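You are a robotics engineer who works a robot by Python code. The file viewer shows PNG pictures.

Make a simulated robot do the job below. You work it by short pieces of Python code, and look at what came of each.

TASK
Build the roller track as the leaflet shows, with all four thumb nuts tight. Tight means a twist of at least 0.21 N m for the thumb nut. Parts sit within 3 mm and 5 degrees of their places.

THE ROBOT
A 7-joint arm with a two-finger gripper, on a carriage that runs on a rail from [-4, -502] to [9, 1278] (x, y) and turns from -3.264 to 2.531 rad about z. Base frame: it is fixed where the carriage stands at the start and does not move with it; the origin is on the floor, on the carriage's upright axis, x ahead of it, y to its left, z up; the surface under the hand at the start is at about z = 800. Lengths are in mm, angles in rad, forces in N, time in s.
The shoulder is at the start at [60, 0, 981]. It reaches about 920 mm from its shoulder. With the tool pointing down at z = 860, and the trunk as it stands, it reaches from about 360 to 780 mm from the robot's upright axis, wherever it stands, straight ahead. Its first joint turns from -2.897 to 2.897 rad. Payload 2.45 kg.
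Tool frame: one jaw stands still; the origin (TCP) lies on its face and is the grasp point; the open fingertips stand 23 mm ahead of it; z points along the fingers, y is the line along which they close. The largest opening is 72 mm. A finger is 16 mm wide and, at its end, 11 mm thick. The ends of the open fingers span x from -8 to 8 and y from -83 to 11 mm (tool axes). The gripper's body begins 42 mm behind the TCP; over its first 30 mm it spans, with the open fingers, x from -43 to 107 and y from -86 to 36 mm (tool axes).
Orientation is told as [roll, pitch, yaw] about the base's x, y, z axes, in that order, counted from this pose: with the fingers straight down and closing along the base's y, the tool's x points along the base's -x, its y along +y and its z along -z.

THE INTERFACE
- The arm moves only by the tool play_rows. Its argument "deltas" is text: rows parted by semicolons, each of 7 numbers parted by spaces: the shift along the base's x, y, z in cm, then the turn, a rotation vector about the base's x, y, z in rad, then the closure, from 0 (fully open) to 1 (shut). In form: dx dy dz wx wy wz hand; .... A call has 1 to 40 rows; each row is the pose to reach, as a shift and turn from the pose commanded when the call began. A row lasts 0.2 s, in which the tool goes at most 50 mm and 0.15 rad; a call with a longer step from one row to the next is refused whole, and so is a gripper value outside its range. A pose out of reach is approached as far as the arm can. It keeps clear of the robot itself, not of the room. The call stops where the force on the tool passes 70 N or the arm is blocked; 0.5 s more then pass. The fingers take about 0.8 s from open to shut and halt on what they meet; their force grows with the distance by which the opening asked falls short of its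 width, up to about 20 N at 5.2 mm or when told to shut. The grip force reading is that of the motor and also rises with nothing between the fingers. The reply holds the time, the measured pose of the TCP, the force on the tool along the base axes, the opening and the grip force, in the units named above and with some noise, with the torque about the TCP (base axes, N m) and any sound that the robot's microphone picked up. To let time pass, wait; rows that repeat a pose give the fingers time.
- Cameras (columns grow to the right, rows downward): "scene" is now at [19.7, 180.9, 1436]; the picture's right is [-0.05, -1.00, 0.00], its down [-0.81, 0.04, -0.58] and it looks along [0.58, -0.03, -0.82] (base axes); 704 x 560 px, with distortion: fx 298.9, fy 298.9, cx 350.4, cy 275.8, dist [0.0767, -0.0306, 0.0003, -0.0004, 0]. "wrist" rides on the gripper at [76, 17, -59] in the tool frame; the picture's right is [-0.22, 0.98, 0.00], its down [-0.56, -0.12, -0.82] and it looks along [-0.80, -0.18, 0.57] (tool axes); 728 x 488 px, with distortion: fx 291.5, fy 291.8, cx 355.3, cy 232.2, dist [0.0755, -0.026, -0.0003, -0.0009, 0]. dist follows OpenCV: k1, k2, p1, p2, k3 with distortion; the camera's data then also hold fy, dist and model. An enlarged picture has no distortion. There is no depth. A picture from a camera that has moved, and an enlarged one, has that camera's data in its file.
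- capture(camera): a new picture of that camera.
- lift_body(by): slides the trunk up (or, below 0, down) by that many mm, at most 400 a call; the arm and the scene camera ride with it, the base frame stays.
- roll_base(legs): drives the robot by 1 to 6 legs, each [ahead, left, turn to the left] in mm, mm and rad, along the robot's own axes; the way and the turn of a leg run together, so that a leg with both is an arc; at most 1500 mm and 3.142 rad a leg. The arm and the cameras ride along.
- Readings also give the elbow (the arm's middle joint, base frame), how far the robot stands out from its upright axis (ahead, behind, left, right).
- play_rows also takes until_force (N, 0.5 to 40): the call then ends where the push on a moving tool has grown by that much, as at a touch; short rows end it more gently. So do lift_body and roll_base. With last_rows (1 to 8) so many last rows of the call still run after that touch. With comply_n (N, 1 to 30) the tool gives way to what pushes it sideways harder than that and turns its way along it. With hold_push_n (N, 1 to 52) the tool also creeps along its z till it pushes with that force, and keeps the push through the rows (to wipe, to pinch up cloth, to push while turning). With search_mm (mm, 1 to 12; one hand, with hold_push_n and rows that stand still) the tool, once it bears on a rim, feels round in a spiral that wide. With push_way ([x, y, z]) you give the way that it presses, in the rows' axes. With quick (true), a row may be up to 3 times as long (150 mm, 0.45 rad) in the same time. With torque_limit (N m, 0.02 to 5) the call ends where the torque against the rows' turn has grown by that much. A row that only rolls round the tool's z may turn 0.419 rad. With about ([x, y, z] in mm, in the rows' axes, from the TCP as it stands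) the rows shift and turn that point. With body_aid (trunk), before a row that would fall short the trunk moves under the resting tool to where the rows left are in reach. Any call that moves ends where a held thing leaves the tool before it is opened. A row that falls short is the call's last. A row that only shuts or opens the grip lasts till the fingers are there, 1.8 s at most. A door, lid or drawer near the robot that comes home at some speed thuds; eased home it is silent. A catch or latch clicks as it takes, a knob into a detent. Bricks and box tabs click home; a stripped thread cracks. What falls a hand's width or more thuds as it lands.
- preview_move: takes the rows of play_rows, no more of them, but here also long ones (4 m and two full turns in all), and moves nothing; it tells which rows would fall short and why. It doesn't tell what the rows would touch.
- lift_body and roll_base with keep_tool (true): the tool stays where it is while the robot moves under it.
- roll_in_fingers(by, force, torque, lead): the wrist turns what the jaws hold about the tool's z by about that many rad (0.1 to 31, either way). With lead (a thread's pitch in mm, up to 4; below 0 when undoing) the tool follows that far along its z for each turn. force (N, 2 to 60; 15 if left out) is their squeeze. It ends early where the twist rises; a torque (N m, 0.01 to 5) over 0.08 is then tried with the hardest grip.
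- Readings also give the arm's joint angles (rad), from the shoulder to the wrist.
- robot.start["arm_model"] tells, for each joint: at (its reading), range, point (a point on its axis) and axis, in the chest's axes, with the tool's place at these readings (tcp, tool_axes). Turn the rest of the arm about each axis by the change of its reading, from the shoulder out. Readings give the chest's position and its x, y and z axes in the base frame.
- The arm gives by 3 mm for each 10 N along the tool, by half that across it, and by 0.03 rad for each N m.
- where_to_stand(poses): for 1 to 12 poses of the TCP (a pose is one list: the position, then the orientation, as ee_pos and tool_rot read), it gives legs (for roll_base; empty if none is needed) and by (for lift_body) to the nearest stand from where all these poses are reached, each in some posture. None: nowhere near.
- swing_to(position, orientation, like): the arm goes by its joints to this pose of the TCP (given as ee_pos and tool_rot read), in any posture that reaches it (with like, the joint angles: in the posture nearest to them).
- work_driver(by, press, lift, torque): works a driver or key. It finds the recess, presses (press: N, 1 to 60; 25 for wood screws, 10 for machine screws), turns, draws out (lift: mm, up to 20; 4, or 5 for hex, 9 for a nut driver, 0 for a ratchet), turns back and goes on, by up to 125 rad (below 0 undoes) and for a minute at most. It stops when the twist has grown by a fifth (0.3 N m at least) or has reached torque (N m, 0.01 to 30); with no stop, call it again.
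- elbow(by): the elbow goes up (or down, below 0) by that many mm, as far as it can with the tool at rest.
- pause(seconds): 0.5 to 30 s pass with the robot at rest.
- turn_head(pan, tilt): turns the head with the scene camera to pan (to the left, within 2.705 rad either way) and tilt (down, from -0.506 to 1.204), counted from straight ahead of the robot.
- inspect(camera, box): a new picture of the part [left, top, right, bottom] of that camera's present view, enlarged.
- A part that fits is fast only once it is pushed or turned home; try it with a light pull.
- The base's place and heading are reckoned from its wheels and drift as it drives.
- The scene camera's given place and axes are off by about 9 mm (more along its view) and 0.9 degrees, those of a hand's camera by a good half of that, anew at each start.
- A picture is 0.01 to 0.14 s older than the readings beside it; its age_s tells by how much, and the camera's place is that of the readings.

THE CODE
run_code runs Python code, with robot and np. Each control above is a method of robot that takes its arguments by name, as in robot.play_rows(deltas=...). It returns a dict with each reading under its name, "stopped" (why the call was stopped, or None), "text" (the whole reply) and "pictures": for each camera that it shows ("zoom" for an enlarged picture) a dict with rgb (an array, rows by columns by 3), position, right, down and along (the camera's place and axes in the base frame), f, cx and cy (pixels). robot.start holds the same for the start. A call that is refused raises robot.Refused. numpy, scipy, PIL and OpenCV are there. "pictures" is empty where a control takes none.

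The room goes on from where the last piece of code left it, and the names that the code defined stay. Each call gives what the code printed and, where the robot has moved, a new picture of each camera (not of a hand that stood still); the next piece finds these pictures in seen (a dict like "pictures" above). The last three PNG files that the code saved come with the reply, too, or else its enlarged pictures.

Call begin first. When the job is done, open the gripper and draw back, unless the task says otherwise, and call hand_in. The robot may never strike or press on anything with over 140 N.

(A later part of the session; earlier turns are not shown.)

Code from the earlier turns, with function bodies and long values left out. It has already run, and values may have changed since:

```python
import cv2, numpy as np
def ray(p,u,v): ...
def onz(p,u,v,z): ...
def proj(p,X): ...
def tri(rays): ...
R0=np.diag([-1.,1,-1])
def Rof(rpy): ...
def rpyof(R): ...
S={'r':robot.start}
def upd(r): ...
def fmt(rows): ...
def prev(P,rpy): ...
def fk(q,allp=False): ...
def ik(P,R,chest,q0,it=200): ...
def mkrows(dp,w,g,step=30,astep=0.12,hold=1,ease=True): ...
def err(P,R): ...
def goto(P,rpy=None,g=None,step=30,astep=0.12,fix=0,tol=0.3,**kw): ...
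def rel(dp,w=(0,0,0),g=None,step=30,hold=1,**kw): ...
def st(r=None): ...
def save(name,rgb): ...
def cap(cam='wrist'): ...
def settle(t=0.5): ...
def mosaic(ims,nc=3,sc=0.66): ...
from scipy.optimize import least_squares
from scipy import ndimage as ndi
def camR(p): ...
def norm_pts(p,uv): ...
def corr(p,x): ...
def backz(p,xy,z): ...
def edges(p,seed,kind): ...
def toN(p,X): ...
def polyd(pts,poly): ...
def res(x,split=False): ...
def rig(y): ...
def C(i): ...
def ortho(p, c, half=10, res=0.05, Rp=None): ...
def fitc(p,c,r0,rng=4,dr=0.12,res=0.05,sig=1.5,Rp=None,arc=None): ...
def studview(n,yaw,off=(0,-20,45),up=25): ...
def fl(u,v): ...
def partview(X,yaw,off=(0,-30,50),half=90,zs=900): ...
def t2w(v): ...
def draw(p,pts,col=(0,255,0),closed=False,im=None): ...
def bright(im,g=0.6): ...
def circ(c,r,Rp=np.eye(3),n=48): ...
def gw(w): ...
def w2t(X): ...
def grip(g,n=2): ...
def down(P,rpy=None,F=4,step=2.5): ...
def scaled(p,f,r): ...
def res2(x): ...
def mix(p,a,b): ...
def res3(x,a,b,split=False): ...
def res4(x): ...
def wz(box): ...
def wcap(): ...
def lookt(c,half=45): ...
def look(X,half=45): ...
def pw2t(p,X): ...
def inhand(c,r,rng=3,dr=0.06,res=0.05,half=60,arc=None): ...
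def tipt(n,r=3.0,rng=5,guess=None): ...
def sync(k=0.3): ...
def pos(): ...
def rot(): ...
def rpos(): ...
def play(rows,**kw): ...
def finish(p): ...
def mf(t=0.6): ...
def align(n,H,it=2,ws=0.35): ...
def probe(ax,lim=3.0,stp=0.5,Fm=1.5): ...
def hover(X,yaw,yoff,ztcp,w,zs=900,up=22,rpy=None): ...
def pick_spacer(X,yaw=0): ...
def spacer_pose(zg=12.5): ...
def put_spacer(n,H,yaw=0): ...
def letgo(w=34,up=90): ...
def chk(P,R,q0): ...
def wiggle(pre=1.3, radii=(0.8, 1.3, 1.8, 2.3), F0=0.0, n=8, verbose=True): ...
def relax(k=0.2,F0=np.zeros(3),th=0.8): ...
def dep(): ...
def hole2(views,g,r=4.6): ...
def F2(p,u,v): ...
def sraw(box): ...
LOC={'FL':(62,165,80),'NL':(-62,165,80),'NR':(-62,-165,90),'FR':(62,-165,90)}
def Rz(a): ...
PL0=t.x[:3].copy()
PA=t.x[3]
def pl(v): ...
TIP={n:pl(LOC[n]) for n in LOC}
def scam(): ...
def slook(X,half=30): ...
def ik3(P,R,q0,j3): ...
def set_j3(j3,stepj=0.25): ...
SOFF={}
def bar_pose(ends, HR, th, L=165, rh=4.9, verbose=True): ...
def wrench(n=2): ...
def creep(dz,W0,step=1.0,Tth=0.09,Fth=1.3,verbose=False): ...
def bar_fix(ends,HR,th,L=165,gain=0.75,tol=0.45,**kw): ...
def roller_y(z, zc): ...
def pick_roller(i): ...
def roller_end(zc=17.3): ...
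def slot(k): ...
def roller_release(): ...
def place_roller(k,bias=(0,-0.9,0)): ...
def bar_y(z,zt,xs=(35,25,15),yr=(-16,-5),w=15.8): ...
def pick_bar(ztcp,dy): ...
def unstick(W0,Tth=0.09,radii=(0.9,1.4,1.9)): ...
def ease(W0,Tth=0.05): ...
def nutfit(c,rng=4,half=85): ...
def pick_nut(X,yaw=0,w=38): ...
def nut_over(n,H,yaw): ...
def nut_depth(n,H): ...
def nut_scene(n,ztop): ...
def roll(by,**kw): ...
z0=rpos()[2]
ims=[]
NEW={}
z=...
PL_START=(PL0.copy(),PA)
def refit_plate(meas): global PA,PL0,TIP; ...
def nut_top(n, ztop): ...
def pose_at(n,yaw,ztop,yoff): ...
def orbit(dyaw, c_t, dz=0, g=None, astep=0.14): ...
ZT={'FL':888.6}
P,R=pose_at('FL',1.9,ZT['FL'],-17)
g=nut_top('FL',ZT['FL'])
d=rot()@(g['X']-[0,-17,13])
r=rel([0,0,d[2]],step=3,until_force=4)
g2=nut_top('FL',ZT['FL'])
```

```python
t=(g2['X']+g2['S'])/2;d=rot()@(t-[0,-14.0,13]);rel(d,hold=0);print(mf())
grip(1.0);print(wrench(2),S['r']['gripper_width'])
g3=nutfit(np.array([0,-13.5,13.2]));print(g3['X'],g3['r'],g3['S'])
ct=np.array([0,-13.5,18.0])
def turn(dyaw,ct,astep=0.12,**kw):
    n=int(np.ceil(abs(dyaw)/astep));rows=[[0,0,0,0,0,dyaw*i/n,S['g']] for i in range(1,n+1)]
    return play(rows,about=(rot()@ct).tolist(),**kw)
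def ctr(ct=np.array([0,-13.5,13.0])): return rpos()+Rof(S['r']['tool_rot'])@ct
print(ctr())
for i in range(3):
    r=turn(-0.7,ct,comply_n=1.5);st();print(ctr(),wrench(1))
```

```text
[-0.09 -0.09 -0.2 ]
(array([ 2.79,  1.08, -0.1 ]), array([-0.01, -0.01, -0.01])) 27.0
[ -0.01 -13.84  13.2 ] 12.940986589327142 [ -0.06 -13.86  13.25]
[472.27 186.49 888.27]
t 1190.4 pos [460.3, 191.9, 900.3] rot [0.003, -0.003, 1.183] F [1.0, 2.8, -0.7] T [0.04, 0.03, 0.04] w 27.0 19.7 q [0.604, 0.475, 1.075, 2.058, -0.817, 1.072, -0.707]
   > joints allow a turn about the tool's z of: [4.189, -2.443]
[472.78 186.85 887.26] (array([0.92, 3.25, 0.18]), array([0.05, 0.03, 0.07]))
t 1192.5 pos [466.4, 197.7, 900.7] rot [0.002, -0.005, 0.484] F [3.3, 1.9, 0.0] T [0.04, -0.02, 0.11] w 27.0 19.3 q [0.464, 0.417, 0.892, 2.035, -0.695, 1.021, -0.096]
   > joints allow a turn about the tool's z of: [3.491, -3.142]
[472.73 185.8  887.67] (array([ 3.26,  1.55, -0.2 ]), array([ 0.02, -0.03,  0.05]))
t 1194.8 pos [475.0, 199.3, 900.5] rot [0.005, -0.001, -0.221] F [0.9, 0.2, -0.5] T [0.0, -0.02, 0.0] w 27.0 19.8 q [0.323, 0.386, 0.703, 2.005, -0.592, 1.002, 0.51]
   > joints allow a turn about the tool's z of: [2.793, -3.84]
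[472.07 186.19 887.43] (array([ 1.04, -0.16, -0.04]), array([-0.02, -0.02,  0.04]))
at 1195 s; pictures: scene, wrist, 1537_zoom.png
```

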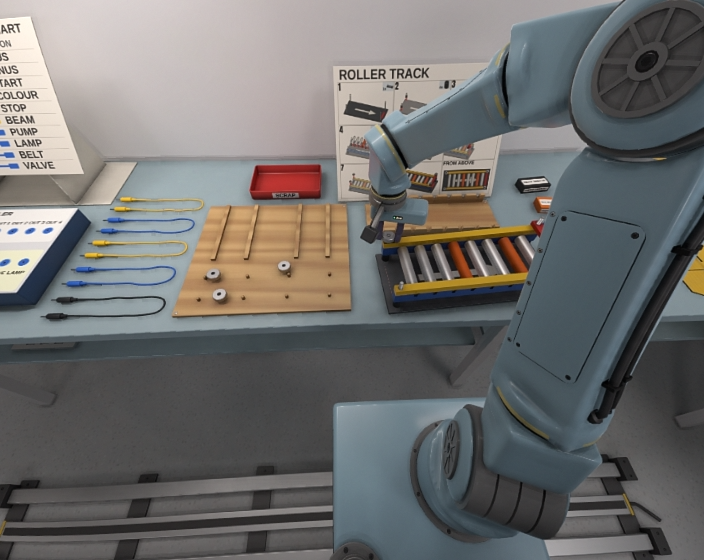

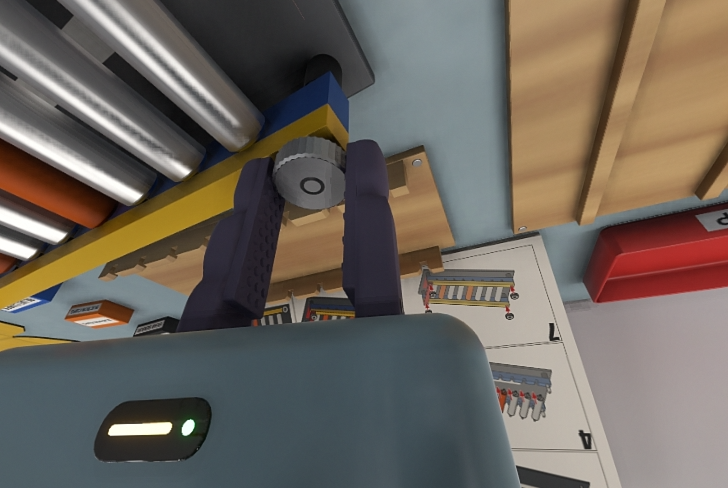

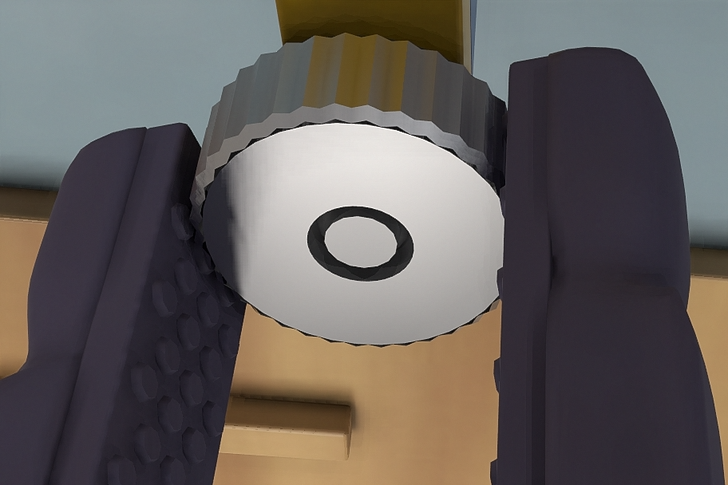

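```python
def nut_torque(n=2,ct=np.array([0,-13.7,18.0])):
    F,T=wrench(n);return F,(T-np.cross(rot()@ct/1000,F))[2]
def null_force(th=1.3,it=3):
    for i in range(it):
        F,tq=nut_torque(1)
        if np.linalg.norm(F)<th: break
        rel(F*[0.2,0.2,0.3],hold=0)
    return F,tq
def yaw_now(): return rpyof(rot())[2]
CN=np.array([0,-13.7,18.0])
def run_down(n,yaw_end,seg=0.75,lim=0.12):
    tot=0;log=[]
    while yaw_now()>yaw_end+0.1:
        F,tq=null_force();y0=yaw_now();dy=max(-seg,yaw_end-y0)
        r=play(orbit(dy,CN,dz=dy*1.25/(2*np.pi),astep=0.11),torque_limit=lim);d=(yaw_now()-y0+np.pi)%(2*np.pi)-np.pi;tot+=d;ZT[n]+=d*1.25/(2*np.pi)
        log.append(round(float(np.linalg.norm(r['force'])),1))
        if r['stopped']:
            F,tq=nut_torque(3);print('  stop',F,round(tq,3),'ZT',round(ZT[n],1))
            if 'torque' not in r['stopped'] and 'twist' not in r['stopped']: return 'odd'
            if ZT[n]<TIP[n][2]-5.0 or tq>0.1: return 'seated'
    print(' stroke',round(tot,2),'forces',log,'ZT',round(ZT[n],2),'tq',round(nut_torque(1)[1],3),'j',S['r']['joint angles'][2::4]);return None
def regrip(n,yaw0):
    grip(gw(36));rel(rot()@[0,3.8,0],hold=0)
    dy=yaw0-yaw_now()
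    if abs(dy)>0.02:
        r=play(orbit(dy,np.array([0,-17.5,13.]),astep=0.14)+orbit(dy,np.array([0,-17.5,13.]))[-1:]);assert not r['stopped']
    goto(pos(),[0,0,yaw0]);settle()
    z=lookt([0,-17,13],85);c=np.array([0,-17.5,pos()[2]-ZT[n]])
    g=fitc(z['T'],c,12.95,rng=4,dr=0.035,res=0.1,Rp=R0);Sx=scaled(z['T'],g,12.95);t=(g['X']+Sx)/2;ZT[n]=ZT[n]+0.3*(c[2]-Sx[2])
    S['last']=g['im'];assert np.linalg.norm(t[:2]-c[:2])<3.9,(t,g['r'])
    rel(rot()@(t-[0,-13.7,13.2]),hold=0);grip(1.0);F,tq=null_force()
    print(' regrip',t,round(g['r'],2),'w',S['r']['gripper_width'],F)
ZT['FL']-=2.1*1.25/6.283
print(run_down('FL',-2.2))
regrip('FL',2.0);print(run_down('FL',-2.2))
z=lookt([0,-14,13],85);save('b.png',bright(z['rgb']))
z=slook(TIP['NL'],25);f=fitc(z,TIP['NL'],3.0,rng=4,dr=0.06,sig=3);print(f['X']-TIP['NL']-SOFF['NL'])
```

```text
stroke -1.98 forces [3.8, 2.0, 0.4] ZT 887.79 tq -0.035 j [0.232, 2.229]
None
 regrip [ -0.24 -18.19  13.02] 12.85 w 26.6 [-0.21  0.01  0.01]
 stroke -4.2 forces [1.5, 3.6, 1.5, 4.9, 2.8, 3.4] ZT 886.77 tq 0.009 j [0.234, 2.236]
None
[-0.14  0.05  0.  ]
at 1239 s; pictures: scene, wrist, b.png
```

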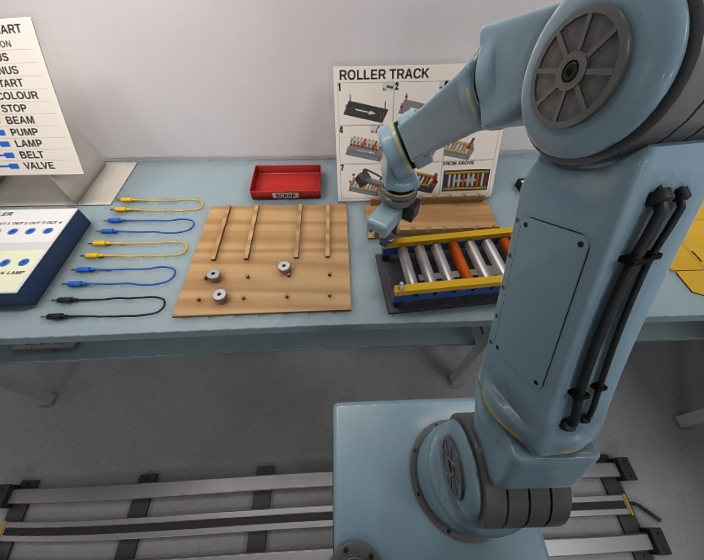

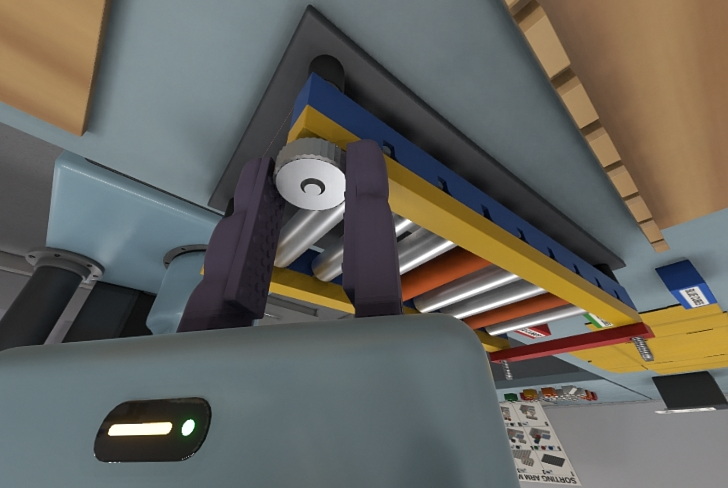

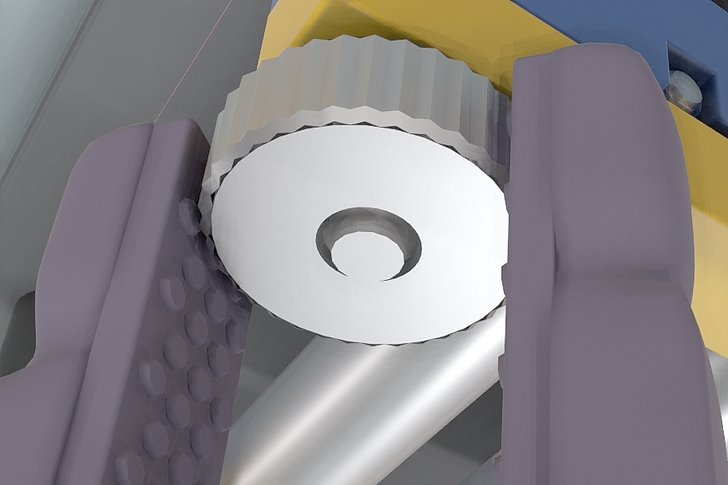

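```python
for i in range(8):
    regrip('FL',2.0);res_=run_down('FL',-2.2)
    if res_: break
print(res_);st()
z=lookt([0,-14,13],85);save('b.png',bright(z['rgb']));save('a.png',bright(slook(TIP['FL']-[0,0,10],25)['rgb']))
z=slook(TIP['NL'],25);f=fitc(z,TIP['NL'],3.0,rng=4,dr=0.06,sig=3);print(f['X']-TIP['NL']-SOFF['NL'])
```

```text
regrip [  1.15 -18.77  12.75] 12.85 w 26.6 [-0.25  0.31  0.07]
 stroke -4.2 forces [3.8, 3.3, 4.1, 2.8, 0.9, 1.0] ZT 885.76 tq -0.037 j [0.227, 2.232]
 regrip [  0.71 -18.07  13.05] 12.77 w 26.6 [ 0.13 -0.57  0.17]
 stroke -4.2 forces [5.0, 3.0, 4.1, 2.7, 4.5, 2.6] ZT 884.61 tq 0.037 j [0.241, 2.239]
 regrip [  1.39 -17.32  13.82] 12.77 w 26.4 [-2.23  0.21  0.22]
STOPPED: stopped in row 5: the torque grew by the amount asked; the commanded pose is now the measured one
  stop [0.   0.29 0.03] -0.047 ZT 883.5
seated
t 1344.6 pos [485.2, 180.2, 897.7] rot [0.003, 0.001, -2.084] F [0.7, 0.1, -0.7] T [0.03, -0.04, -0.05] w 26.4 20.0 q [0.031, 0.339, 0.271, 1.998, -0.377, 0.953, 2.138]
   > mean force: [-0.14, 0.4, 0.21]
[-0.14  0.    0.  ]
at 1345 s; pictures: scene, wrist, b.png, a.png
```

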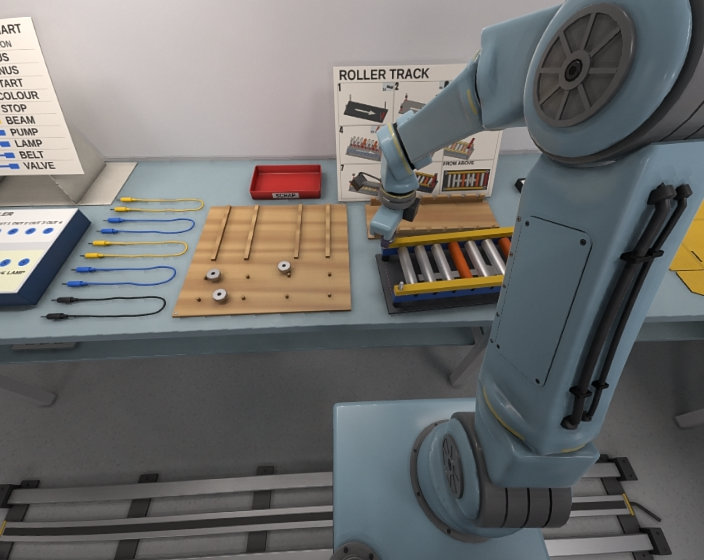

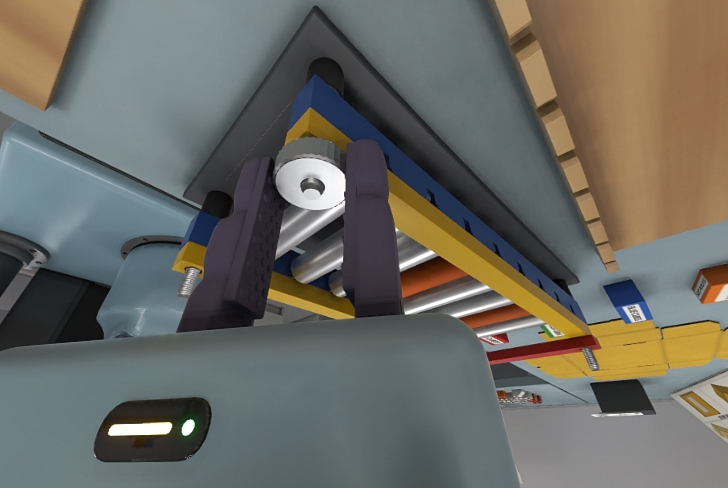

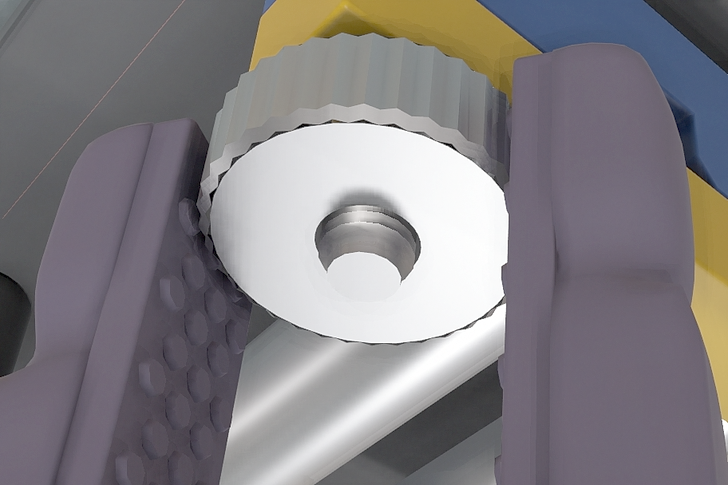

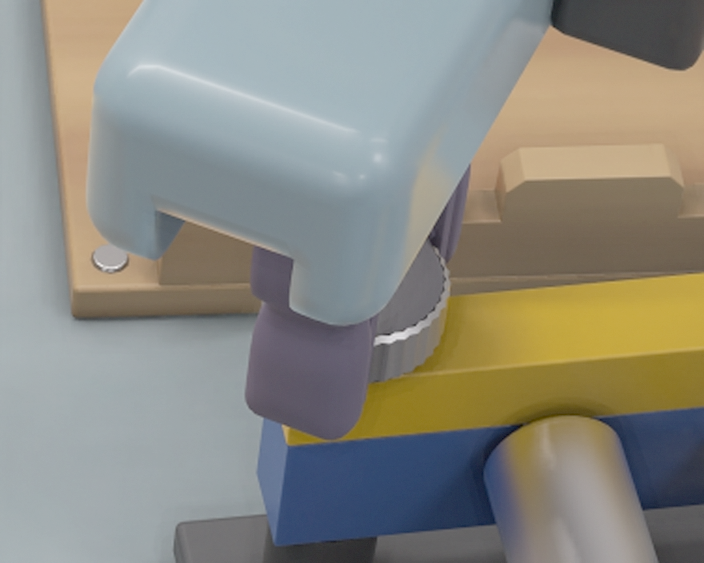

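```python
def snug(n,yaw_end=-2.0,target=0.30,step=0.15):
    log=[]
    while yaw_now()>yaw_end:
        play(orbit(-step,CN,dz=-step*1.25/6.283,astep=0.05));ZT[n]-=step*1.25/6.283
        F,tq=nut_torque(1)
        if tq>0.07: F2_,t2=nut_torque(2);tq=(tq+2*t2)/3;step=0.05
        log.append((round(yaw_now(),2),round(tq,2),round(float(np.linalg.norm(F)),1)))
        if tq>=target: break
        if np.linalg.norm(F)>2.0: rel(F*[0.18,0.18,0.28],hold=0)
        if len(log)>60: break
    print([(float(a),float(b),c) for a,b,c in log]);return tq
regrip('FL',1.8);tq=snug('FL');print(tq,ZT);st()
z=lookt([0,-14,13],85);save('b.png',bright(z['rgb']))
```

```text
regrip [ -0.51 -17.89  13.18] 12.85 w 27.2 [0.49 0.5  0.4 ]
[(1.65, 0.04, 3.8), (1.6, 0.03, 1.3), (1.55, 0.05, 1.9), (1.5, 0.06, 2.4), (1.45, 0.07, 2.9), (1.4, 0.06, 1.3), (1.35, 0.07, 2.6), (1.3, 0.08, 3.1), (1.25, 0.04, 1.7), (1.2, 0.06, 0.9), (1.16, 0.08, 1.7), (1.1, 0.05, 2.0), (1.06, 0.11, 4.3), (1.01, 0.08, 2.6), (0.96, 0.08, 2.5), (0.91, 0.06, 3.1), (0.86, 0.06, 0.6), (0.81, 0.08, 2.6), (0.76, 0.07, 2.7), (0.71, 0.08, 2.0), (0.66, 0.08, 0.7), (0.61, 0.08, 2.9), (0.56, 0.1, 2.4), (0.51, 0.07, 2.0), (0.46, 0.11, 2.9), (0.41, 0.1, 0.5), (0.36, 0.1, 2.3), (0.31, 0.11, 1.3), (0.26, 0.1, 3.1), (0.21, 0.08, 0.5), (0.16, 0.06, 3.0), (0.11, 0.11, 3.2), (0.06, 0.11, 2.8), (0.01, 0.12, 4.1), (-0.04, 0.13, 1.0), (-0.09, 0.1, 0.3), (-0.14, 0.12, 1.6), (-0.19, 0.12, 1.1), (-0.24, 0.12, 0.6), (-0.29, 0.11, 1.3), (-0.34, 0.08, 1.6), (-0.39, 0.12, 1.6), (-0.44, 0.1, 2.6), (-0.49, 0.07, 0.6), (-0.54, 0.05, 3.0), (-0.59, 0.04, 3.6), (-0.64, 0.1, 1.3), (-0.69, 0.13, 2.6), (-0.74, 0.17, 0.5), (-0.79, 0.13, 1.7), (-0.84, 0.14, 1.6), (-0.89, 0.09, 1.4), (-0.94, 0.12, 1.4), (-0.99, 0.13, 1.9), (-1.04, 0.11, 1.8), (-1.09, 0.12, 2.5), (-1.14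, 0.12, 1.1), (-1.19, 0.09, 2.0), (-1.24, 0.05, 0.8), (-1.29, 0.08, 3.3), (-1.34, 0.14, 3.7)]
0.13989967770897363 {'FL': np.float64(882.684026632715)}
t 1477.4 pos [486.9, 185.7, 898.8] rot [-0.001, -0.002, -1.34] F [-0.1, 0.0, 0.4] T [0.0, 0.03, 0.13] w 26.3 20.2 q [0.129, 0.361, 0.414, 1.981, -0.454, 0.981, 1.47]
   > joints allow a turn about the tool's z of: [4.014, -5.061]
at 1477 s; pictures: scene, wrist, b.png
```

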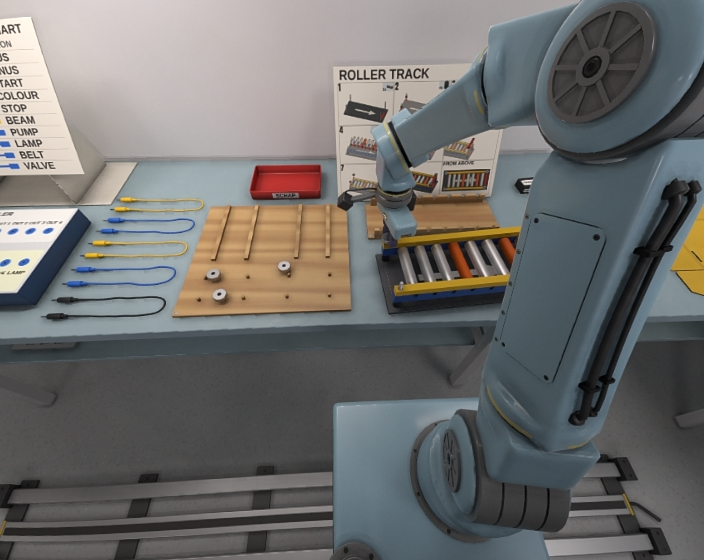

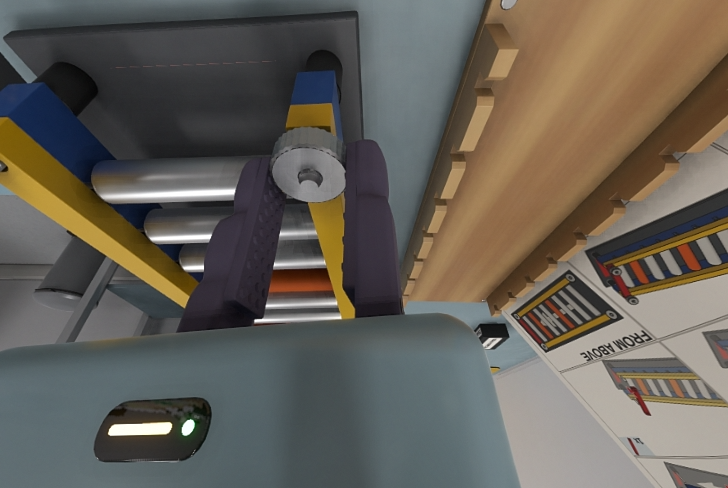

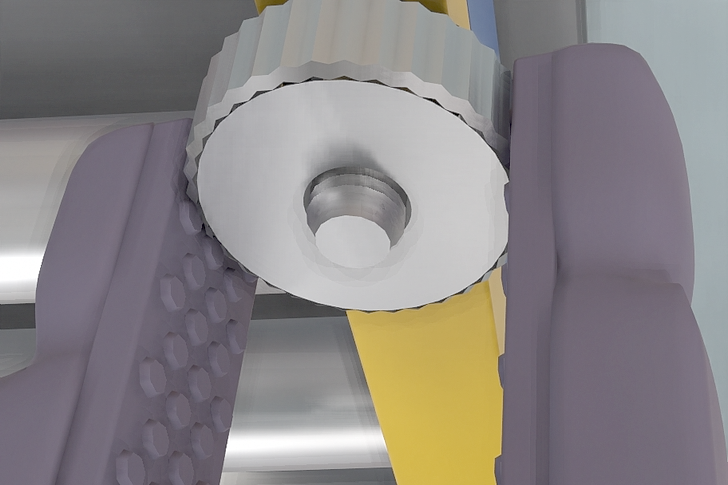

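```python
def protrusion(c=np.array([0,-15,14.]),guess=4.8,rng=4):
    z=lookt(c,85);T=z['T'];g=fitc(T,c,12.95,rng=rng,dr=0.045,res=0.1,Rp=R0);Sx=scaled(T,g,12.95)
    f=fitc(T,Sx-[0,0,guess],3.0,rng=1.8,dr=0.04,Rp=R0);o,d=f['ray']
    t=((Sx-o)[:2]@d[:2])/(d[:2]@d[:2]);tp=o+t*d
    S['pim']=[g['im'],f['im']];S['pz']=z
    return Sx,Sx[2]-tp[2]
print(protrusion(np.array([1,-14,15.])));ims=S['pim']
ZT['FL']=883.6;regrip('FL',0.6);print(protrusion());ims=ims+S['pim'];i0=bright(S['pz']['rgb'])
r=play(orbit(-0.5,CN,astep=0.05),torque_limit=0.28);st();print(nut_torque(1));print(protrusion())
save('m.png',mosaic(ims,4,0.8));save('a.png',i0);save('b.png',bright(S['pz']['rgb']))
```

```text
(array([  2.4 , -13.77,  14.75]), np.float64(4.069439142208097))
 regrip [ -2.17 -14.67  13.98] 12.87 w 26.8 [ 0.17 -0.1   0.05]
(array([ -0.66, -13.98,  13.18]), np.float64(4.092468026178125))
STOPPED: stopped in row 10: the torque grew by the amount asked; the commanded pose is now the measured one
t 1489.8 pos [471.9, 198.3, 897.4] rot [0.002, -0.004, 0.142] F [0.5, -1.2, -0.4] T [0.01, 0.04, -0.06] w 26.4 20.3 q [0.377, 0.405, 0.778, 2.023, -0.641, 0.998, 0.202]
   > joints allow a turn about the tool's z of: [3.142, -3.491]
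   > stopped in row 10: the torque grew by the amount asked; the commanded pose is now the measured one
(array([ 0.02, -0.76, -0.02]), np.float64(-0.06874640810198152))
(array([  1.11, -13.66,  12.9 ]), np.float64(4.160914657565286))
at 1490 s; pictures: scene, wrist, m.png, a.png, b.png
```

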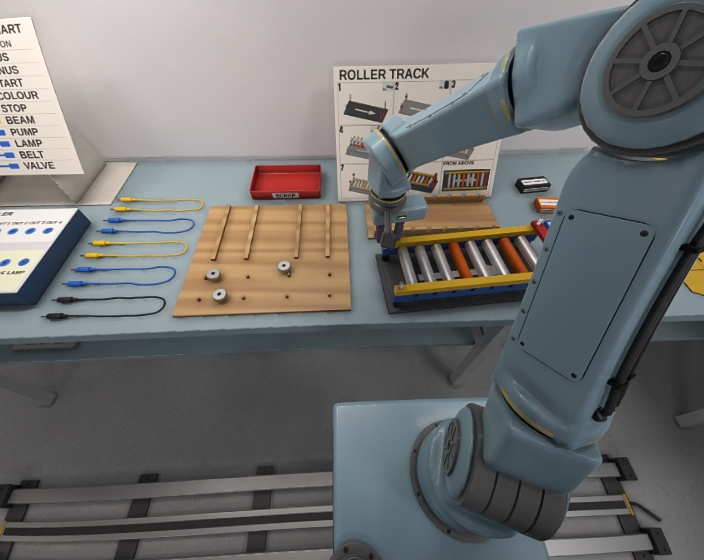

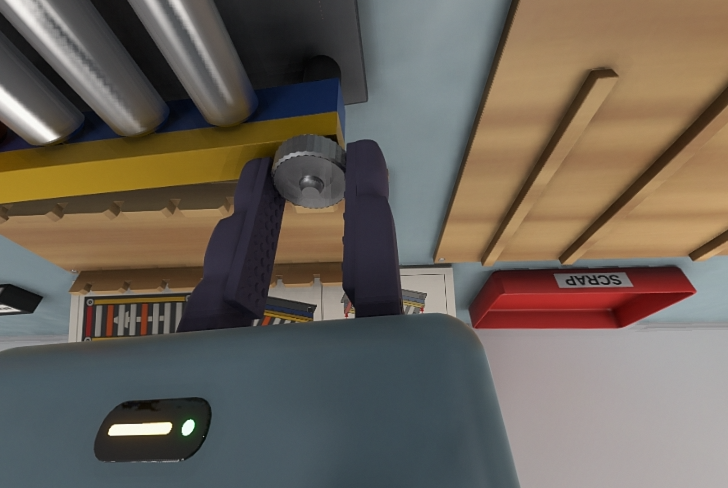

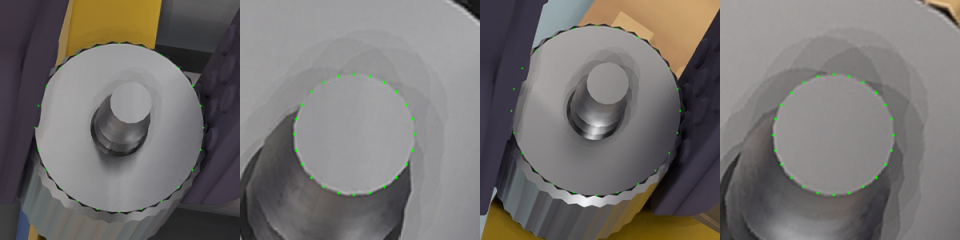

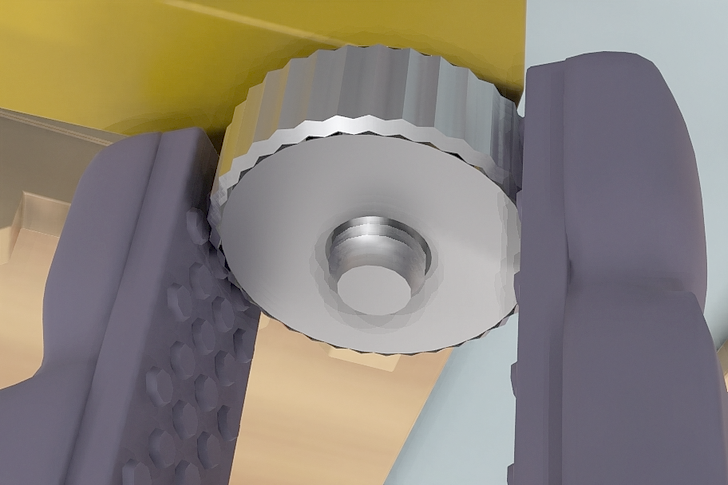

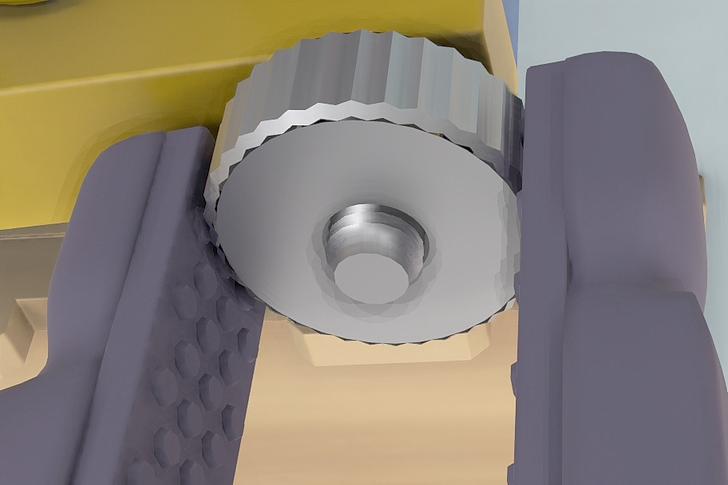

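```python
def knurl(N=None):
    z=lookt([0,-14,14],85);T=z['T'];g=fitc(T,[0.5,-14,13.5],12.95,rng=4,dr=0.045,res=0.1,Rp=R0);c=g['X'];r=g['r']
    th=np.linspace(-1.0,1.0,800)  # about the tool's +x side
    prof=0
    for k in (1.012,1.022,1.032):
        uv=proj(T,c+r*k*np.c_[np.cos(th),np.sin(th),0*th]).astype(np.float32)
        prof=prof+cv2.remap(z['rgb'],uv[None,:,0],uv[None,:,1],cv2.INTER_LINEAR)[0].astype(float).mean(1)
    prof=np.log(prof+10);prof=(prof-ndi.gaussian_filter1d(prof,50))*np.hanning(800)
    if N is None:
        Ns=np.arange(24,60,0.25);A=[abs((prof*np.exp(-1j*n*th)).sum()) for n in Ns];return Ns[np.argmax(A)]
    return -np.angle((prof*np.exp(-1j*N*th)).sum())/N,scaled(T,g,12.95)
NK=knurl();print(NK);NK=round(NK)
def tq_of(r): 
    F=np.array(r['force']);T=np.array(r['torque']);return (T-np.cross(rot()@CN/1000,F))[2],F
regrip('FL',0.6)
ph0,c=knurl(NK);y0=S['r']['tool_rot'][2];acc=0;per=2*np.pi/NK
for i in range(8):
    r=play(orbit(-0.06,CN,astep=0.06));t0,F=tq_of(r);F1,t1=nut_torque(1)
    ph,c=knurl(NK);acc+=(ph-ph0+per/2)%per-per/2;ph0=ph
    hand=y0-r['tool_rot'][2]
    print('hand %.3f nut %.3f  twist now %.2f later %.2f'%(hand,hand+acc,t0,t1),F,c)
```

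```text
34.5
 regrip [  1.17 -17.4   13.24] 13.02 w 26.7 [ 0.26 -0.47  0.15]
hand 0.059 nut -0.001  twist now 0.20 later 0.11 [-1.2  0.9  0.5] [ -0.35 -14.09  12.55]
hand 0.115 nut -0.030  twist now 0.13 later 0.13 [-1.   0.4 -0.5] [  0.48 -13.8   11.99]
hand 0.169 nut 0.002  twist now 0.14 later 0.12 [-2.3  3.8  0.1] [ -0.51 -13.93  12.41]
hand 0.232 nut -0.002  twist now 0.14 later 0.12 [-3.6  4.5  0.1] [ -0.66 -13.86  12.41]
hand 0.296 nut -0.009  twist now 0.07 later 0.10 [-2.6  3.9  0.6] [  0.22 -13.45  11.85]
hand 0.356 nut -0.003  twist now 0.02 later 0.04 [-3.4  4.9 -1.7] [  0.09 -13.45  12.27]
hand 0.413 nut 0.001  twist now 0.24 later 0.13 [-3.   1.5 -0.2] [ -0.7  -13.59  12.83]
hand 0.470 nut 0.002  twist now 0.26 later 0.13 [-2.6  1.2 -3.2] [  0.45 -13.44  12.41]
at 1505 s; pictures: scene, wrist, 2035_zoom.png, 2038_zoom.png, 2041_zoom.png
```

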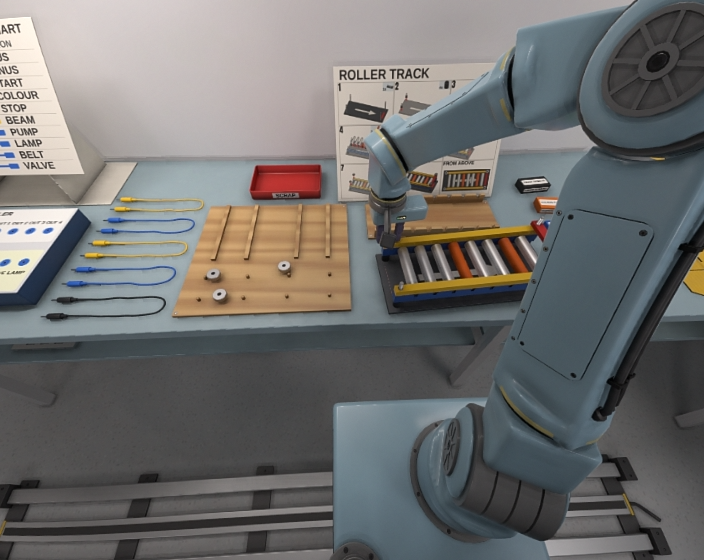

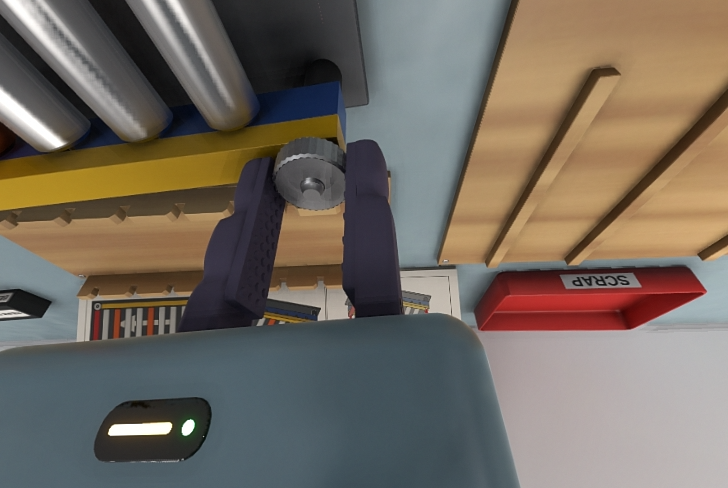

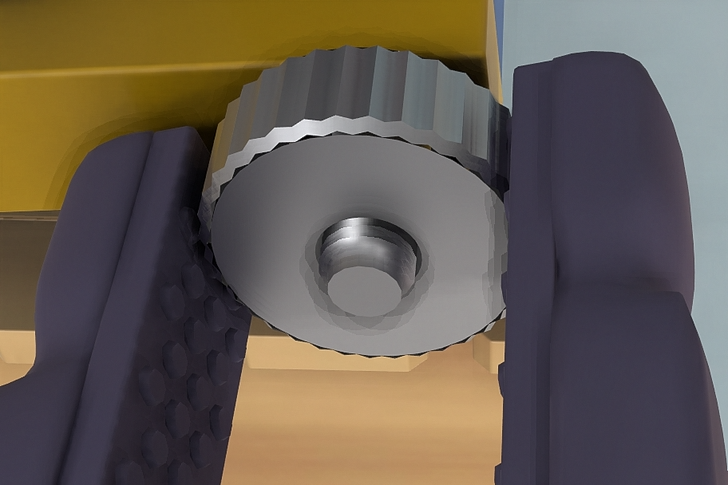

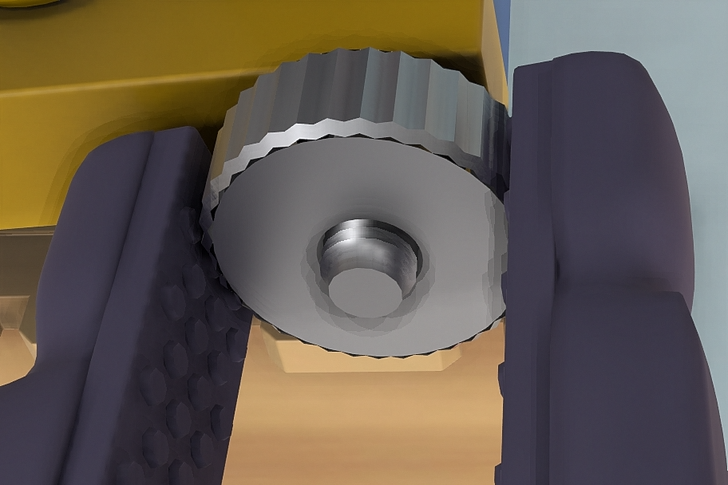

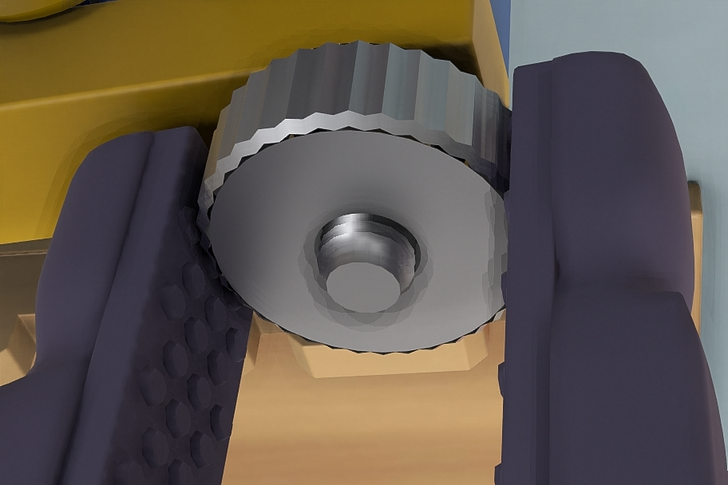

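```python
NK=35
def final_twist(n,yaw0=0.7,lim=0.35,amt=0.9,astep=0.09):
    regrip(n,yaw0);ph0,c=knurl(NK);y0=S['r']['tool_rot'][2];p0=protrusion(guess=4.2)[1];per=2*np.pi/NK
    r=play(orbit(-amt,CN,astep=astep),torque_limit=lim);t0,F=tq_of(r);settle()
    ph,c=knurl(NK);hand=y0-S['r']['tool_rot'][2];d=(hand+ph-ph0+per/2)%per-per/2
    print('hand %.2f, nut %.3f (mod %.2f), twist in reply %.2f'%(hand,d,per,t0),F,'protrusion %.2f -> %.2f'%(p0,protrusion(guess=4.2)[1]),c)
    return r['stopped'],d
print(final_twist('FL'));print(final_twist('FL'))
z=slook(TIP['NL'],25);f=fitc(z,TIP['NL'],3.0,rng=4,dr=0.06,sig=3);print(f['X']-TIP['NL']-SOFF['NL']);save('m.png',mosaic(S['pim']+[f['im']],3,1))
```

```text
regrip [ -0.38 -16.5   13.4 ] 12.95 w 26.5 [ 0.85 -0.53  0.29]
hand 0.90, nut 0.003 (mod 0.18), twist in reply 0.14 [1.4 1.4 0.1] protrusion 4.08 -> 4.15 [  0.42 -13.64  12.41]
(None, np.float64(0.0032968432203273057))
 regrip [ -0.78 -17.58  13.3 ] 12.82 w 26.5 [ 0.8  -0.35 -0.4 ]
STOPPED: stopped in row 3: the torque grew by the amount asked; the commanded pose is now the measured one
hand 0.12, nut 0.004 (mod 0.18), twist in reply -0.07 [-0.7  0.2  0. ] protrusion 4.22 -> 4.22 [  1.57 -13.55  12.27]
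('stopped in row 3: the torque grew by the amount asked; the commanded pose is now the measured one', np.float64(0.004103127510195148))
[-0.12  0.09  0.  ]
at 1522 s; pictures: scene, wrist, m.png
```

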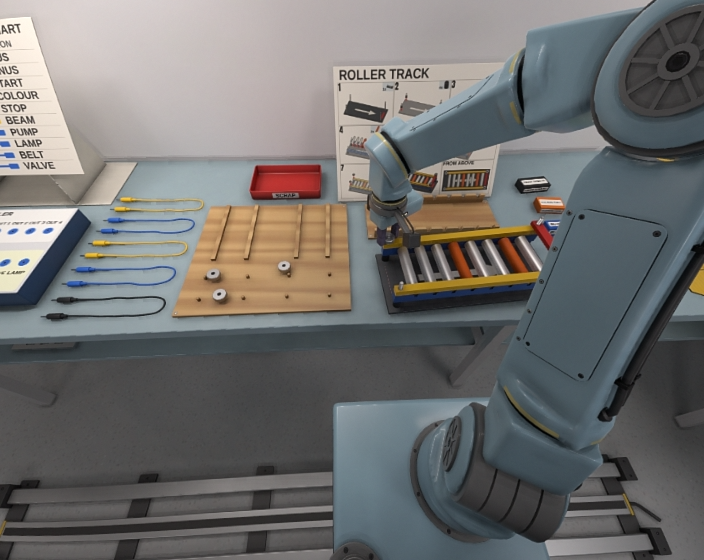

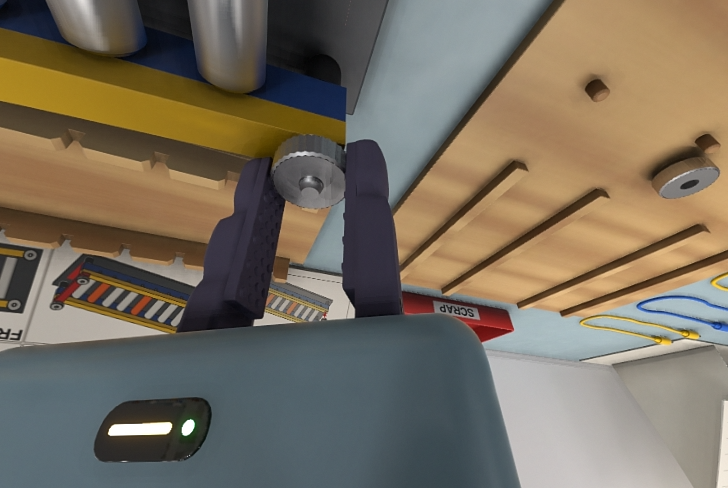

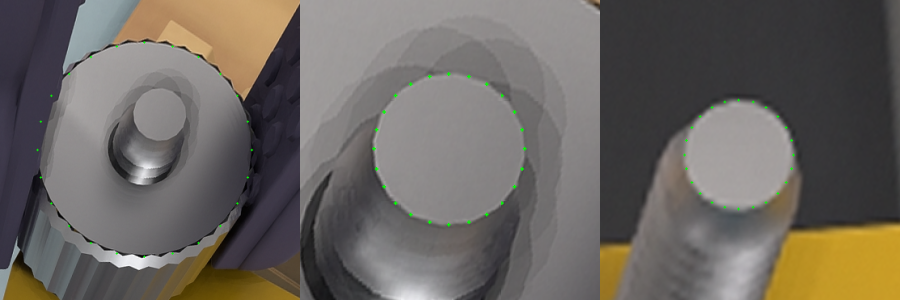

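```python
def leave():
    grip(gw(36));rel(rot()@[0,3.8,0],hold=0);rel([0,0,50],step=10)
leave();goto([450,260,950],[0,0,-0.8]);goto([430,300,930],[0,0,-1.3]);goto([430,300,855]);settle();st()
z=look(TIP['FL']-[0,0,30],60);save('a.png',bright(z['rgb'])[::-1,::-1])
z=look(TIP['FL']-[0,0,15],30);save('b.png',bright(z['rgb'])[::-1,::-1])
```

```text
t 1532.8 pos [428.5, 300.5, 854.4] rot [0.001, 0.005, -1.293] F [0.0, 0.0, 0.0] T [-0.03, 0.02, 0.02] w 35.8 0.0 q [-0.089, 0.419, 0.511, 2.082, -0.518, 0.827, 1.871]
   > mean force: [-0.14, -0.29, -0.26]
at 1533 s; pictures: scene, wrist, a.png, b.png
```

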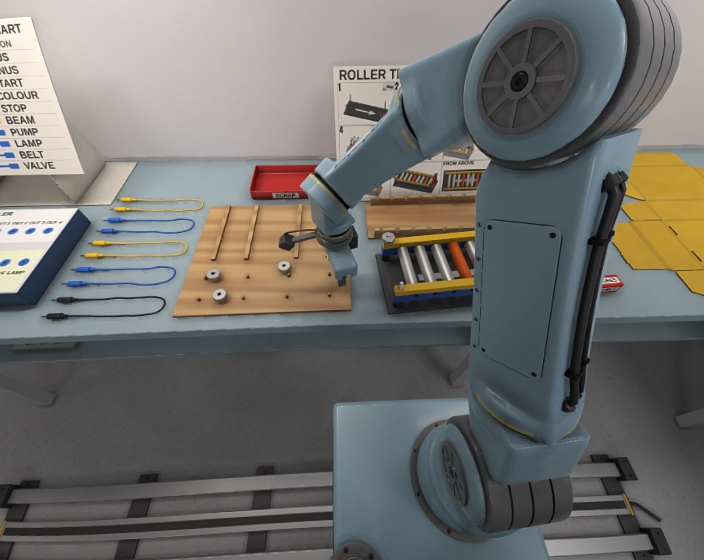

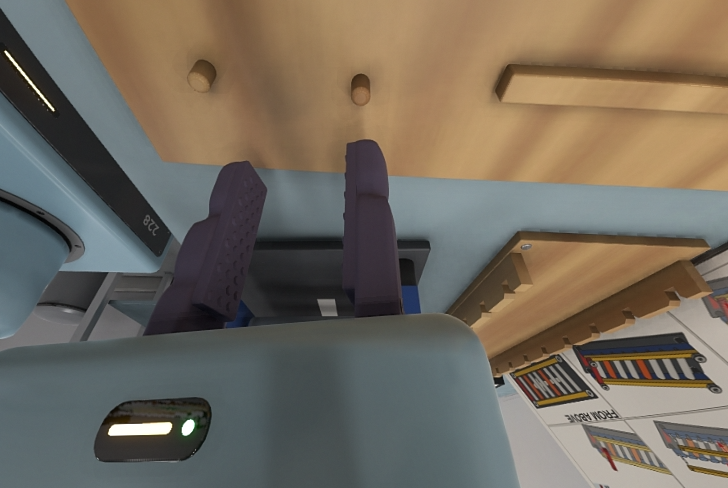

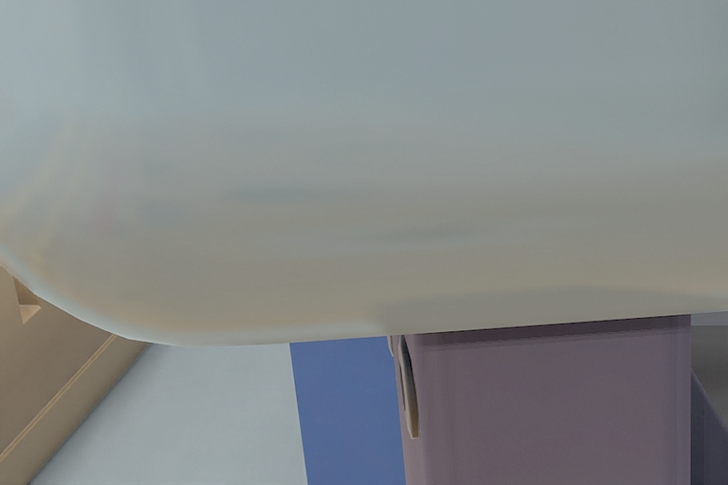

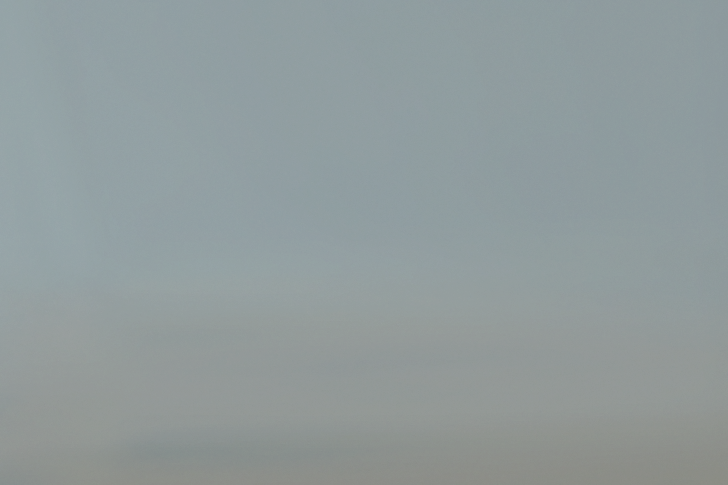

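```python
goto([430,300,900]);goto([440,265,900],[0,-0.55,-1.35]);goto([440,265,872]);settle();st()
z=look(TIP['FL']-[0,0,35],85);save('a.png',bright(z['rgb'])[::-1,::-1])
z=look(TIP['FL']-[0,0,15],38);save('b.png',bright(z['rgb'])[::-1,::-1])
```

```text
t 1536.7 pos [437.9, 264.6, 871.4] rot [0.003, -0.55, -1.349] F [0.0, -0.4, 0.5] T [-0.02, 0.05, 0.0] w 35.8 0.0 q [-0.363, 0.452, 0.339, 2.025, -1.087, 1.292, 2.154]
   > mean force: [-0.1, 0.12, -0.05]
at 1537 s; pictures: scene, wrist, a.png, b.png
```

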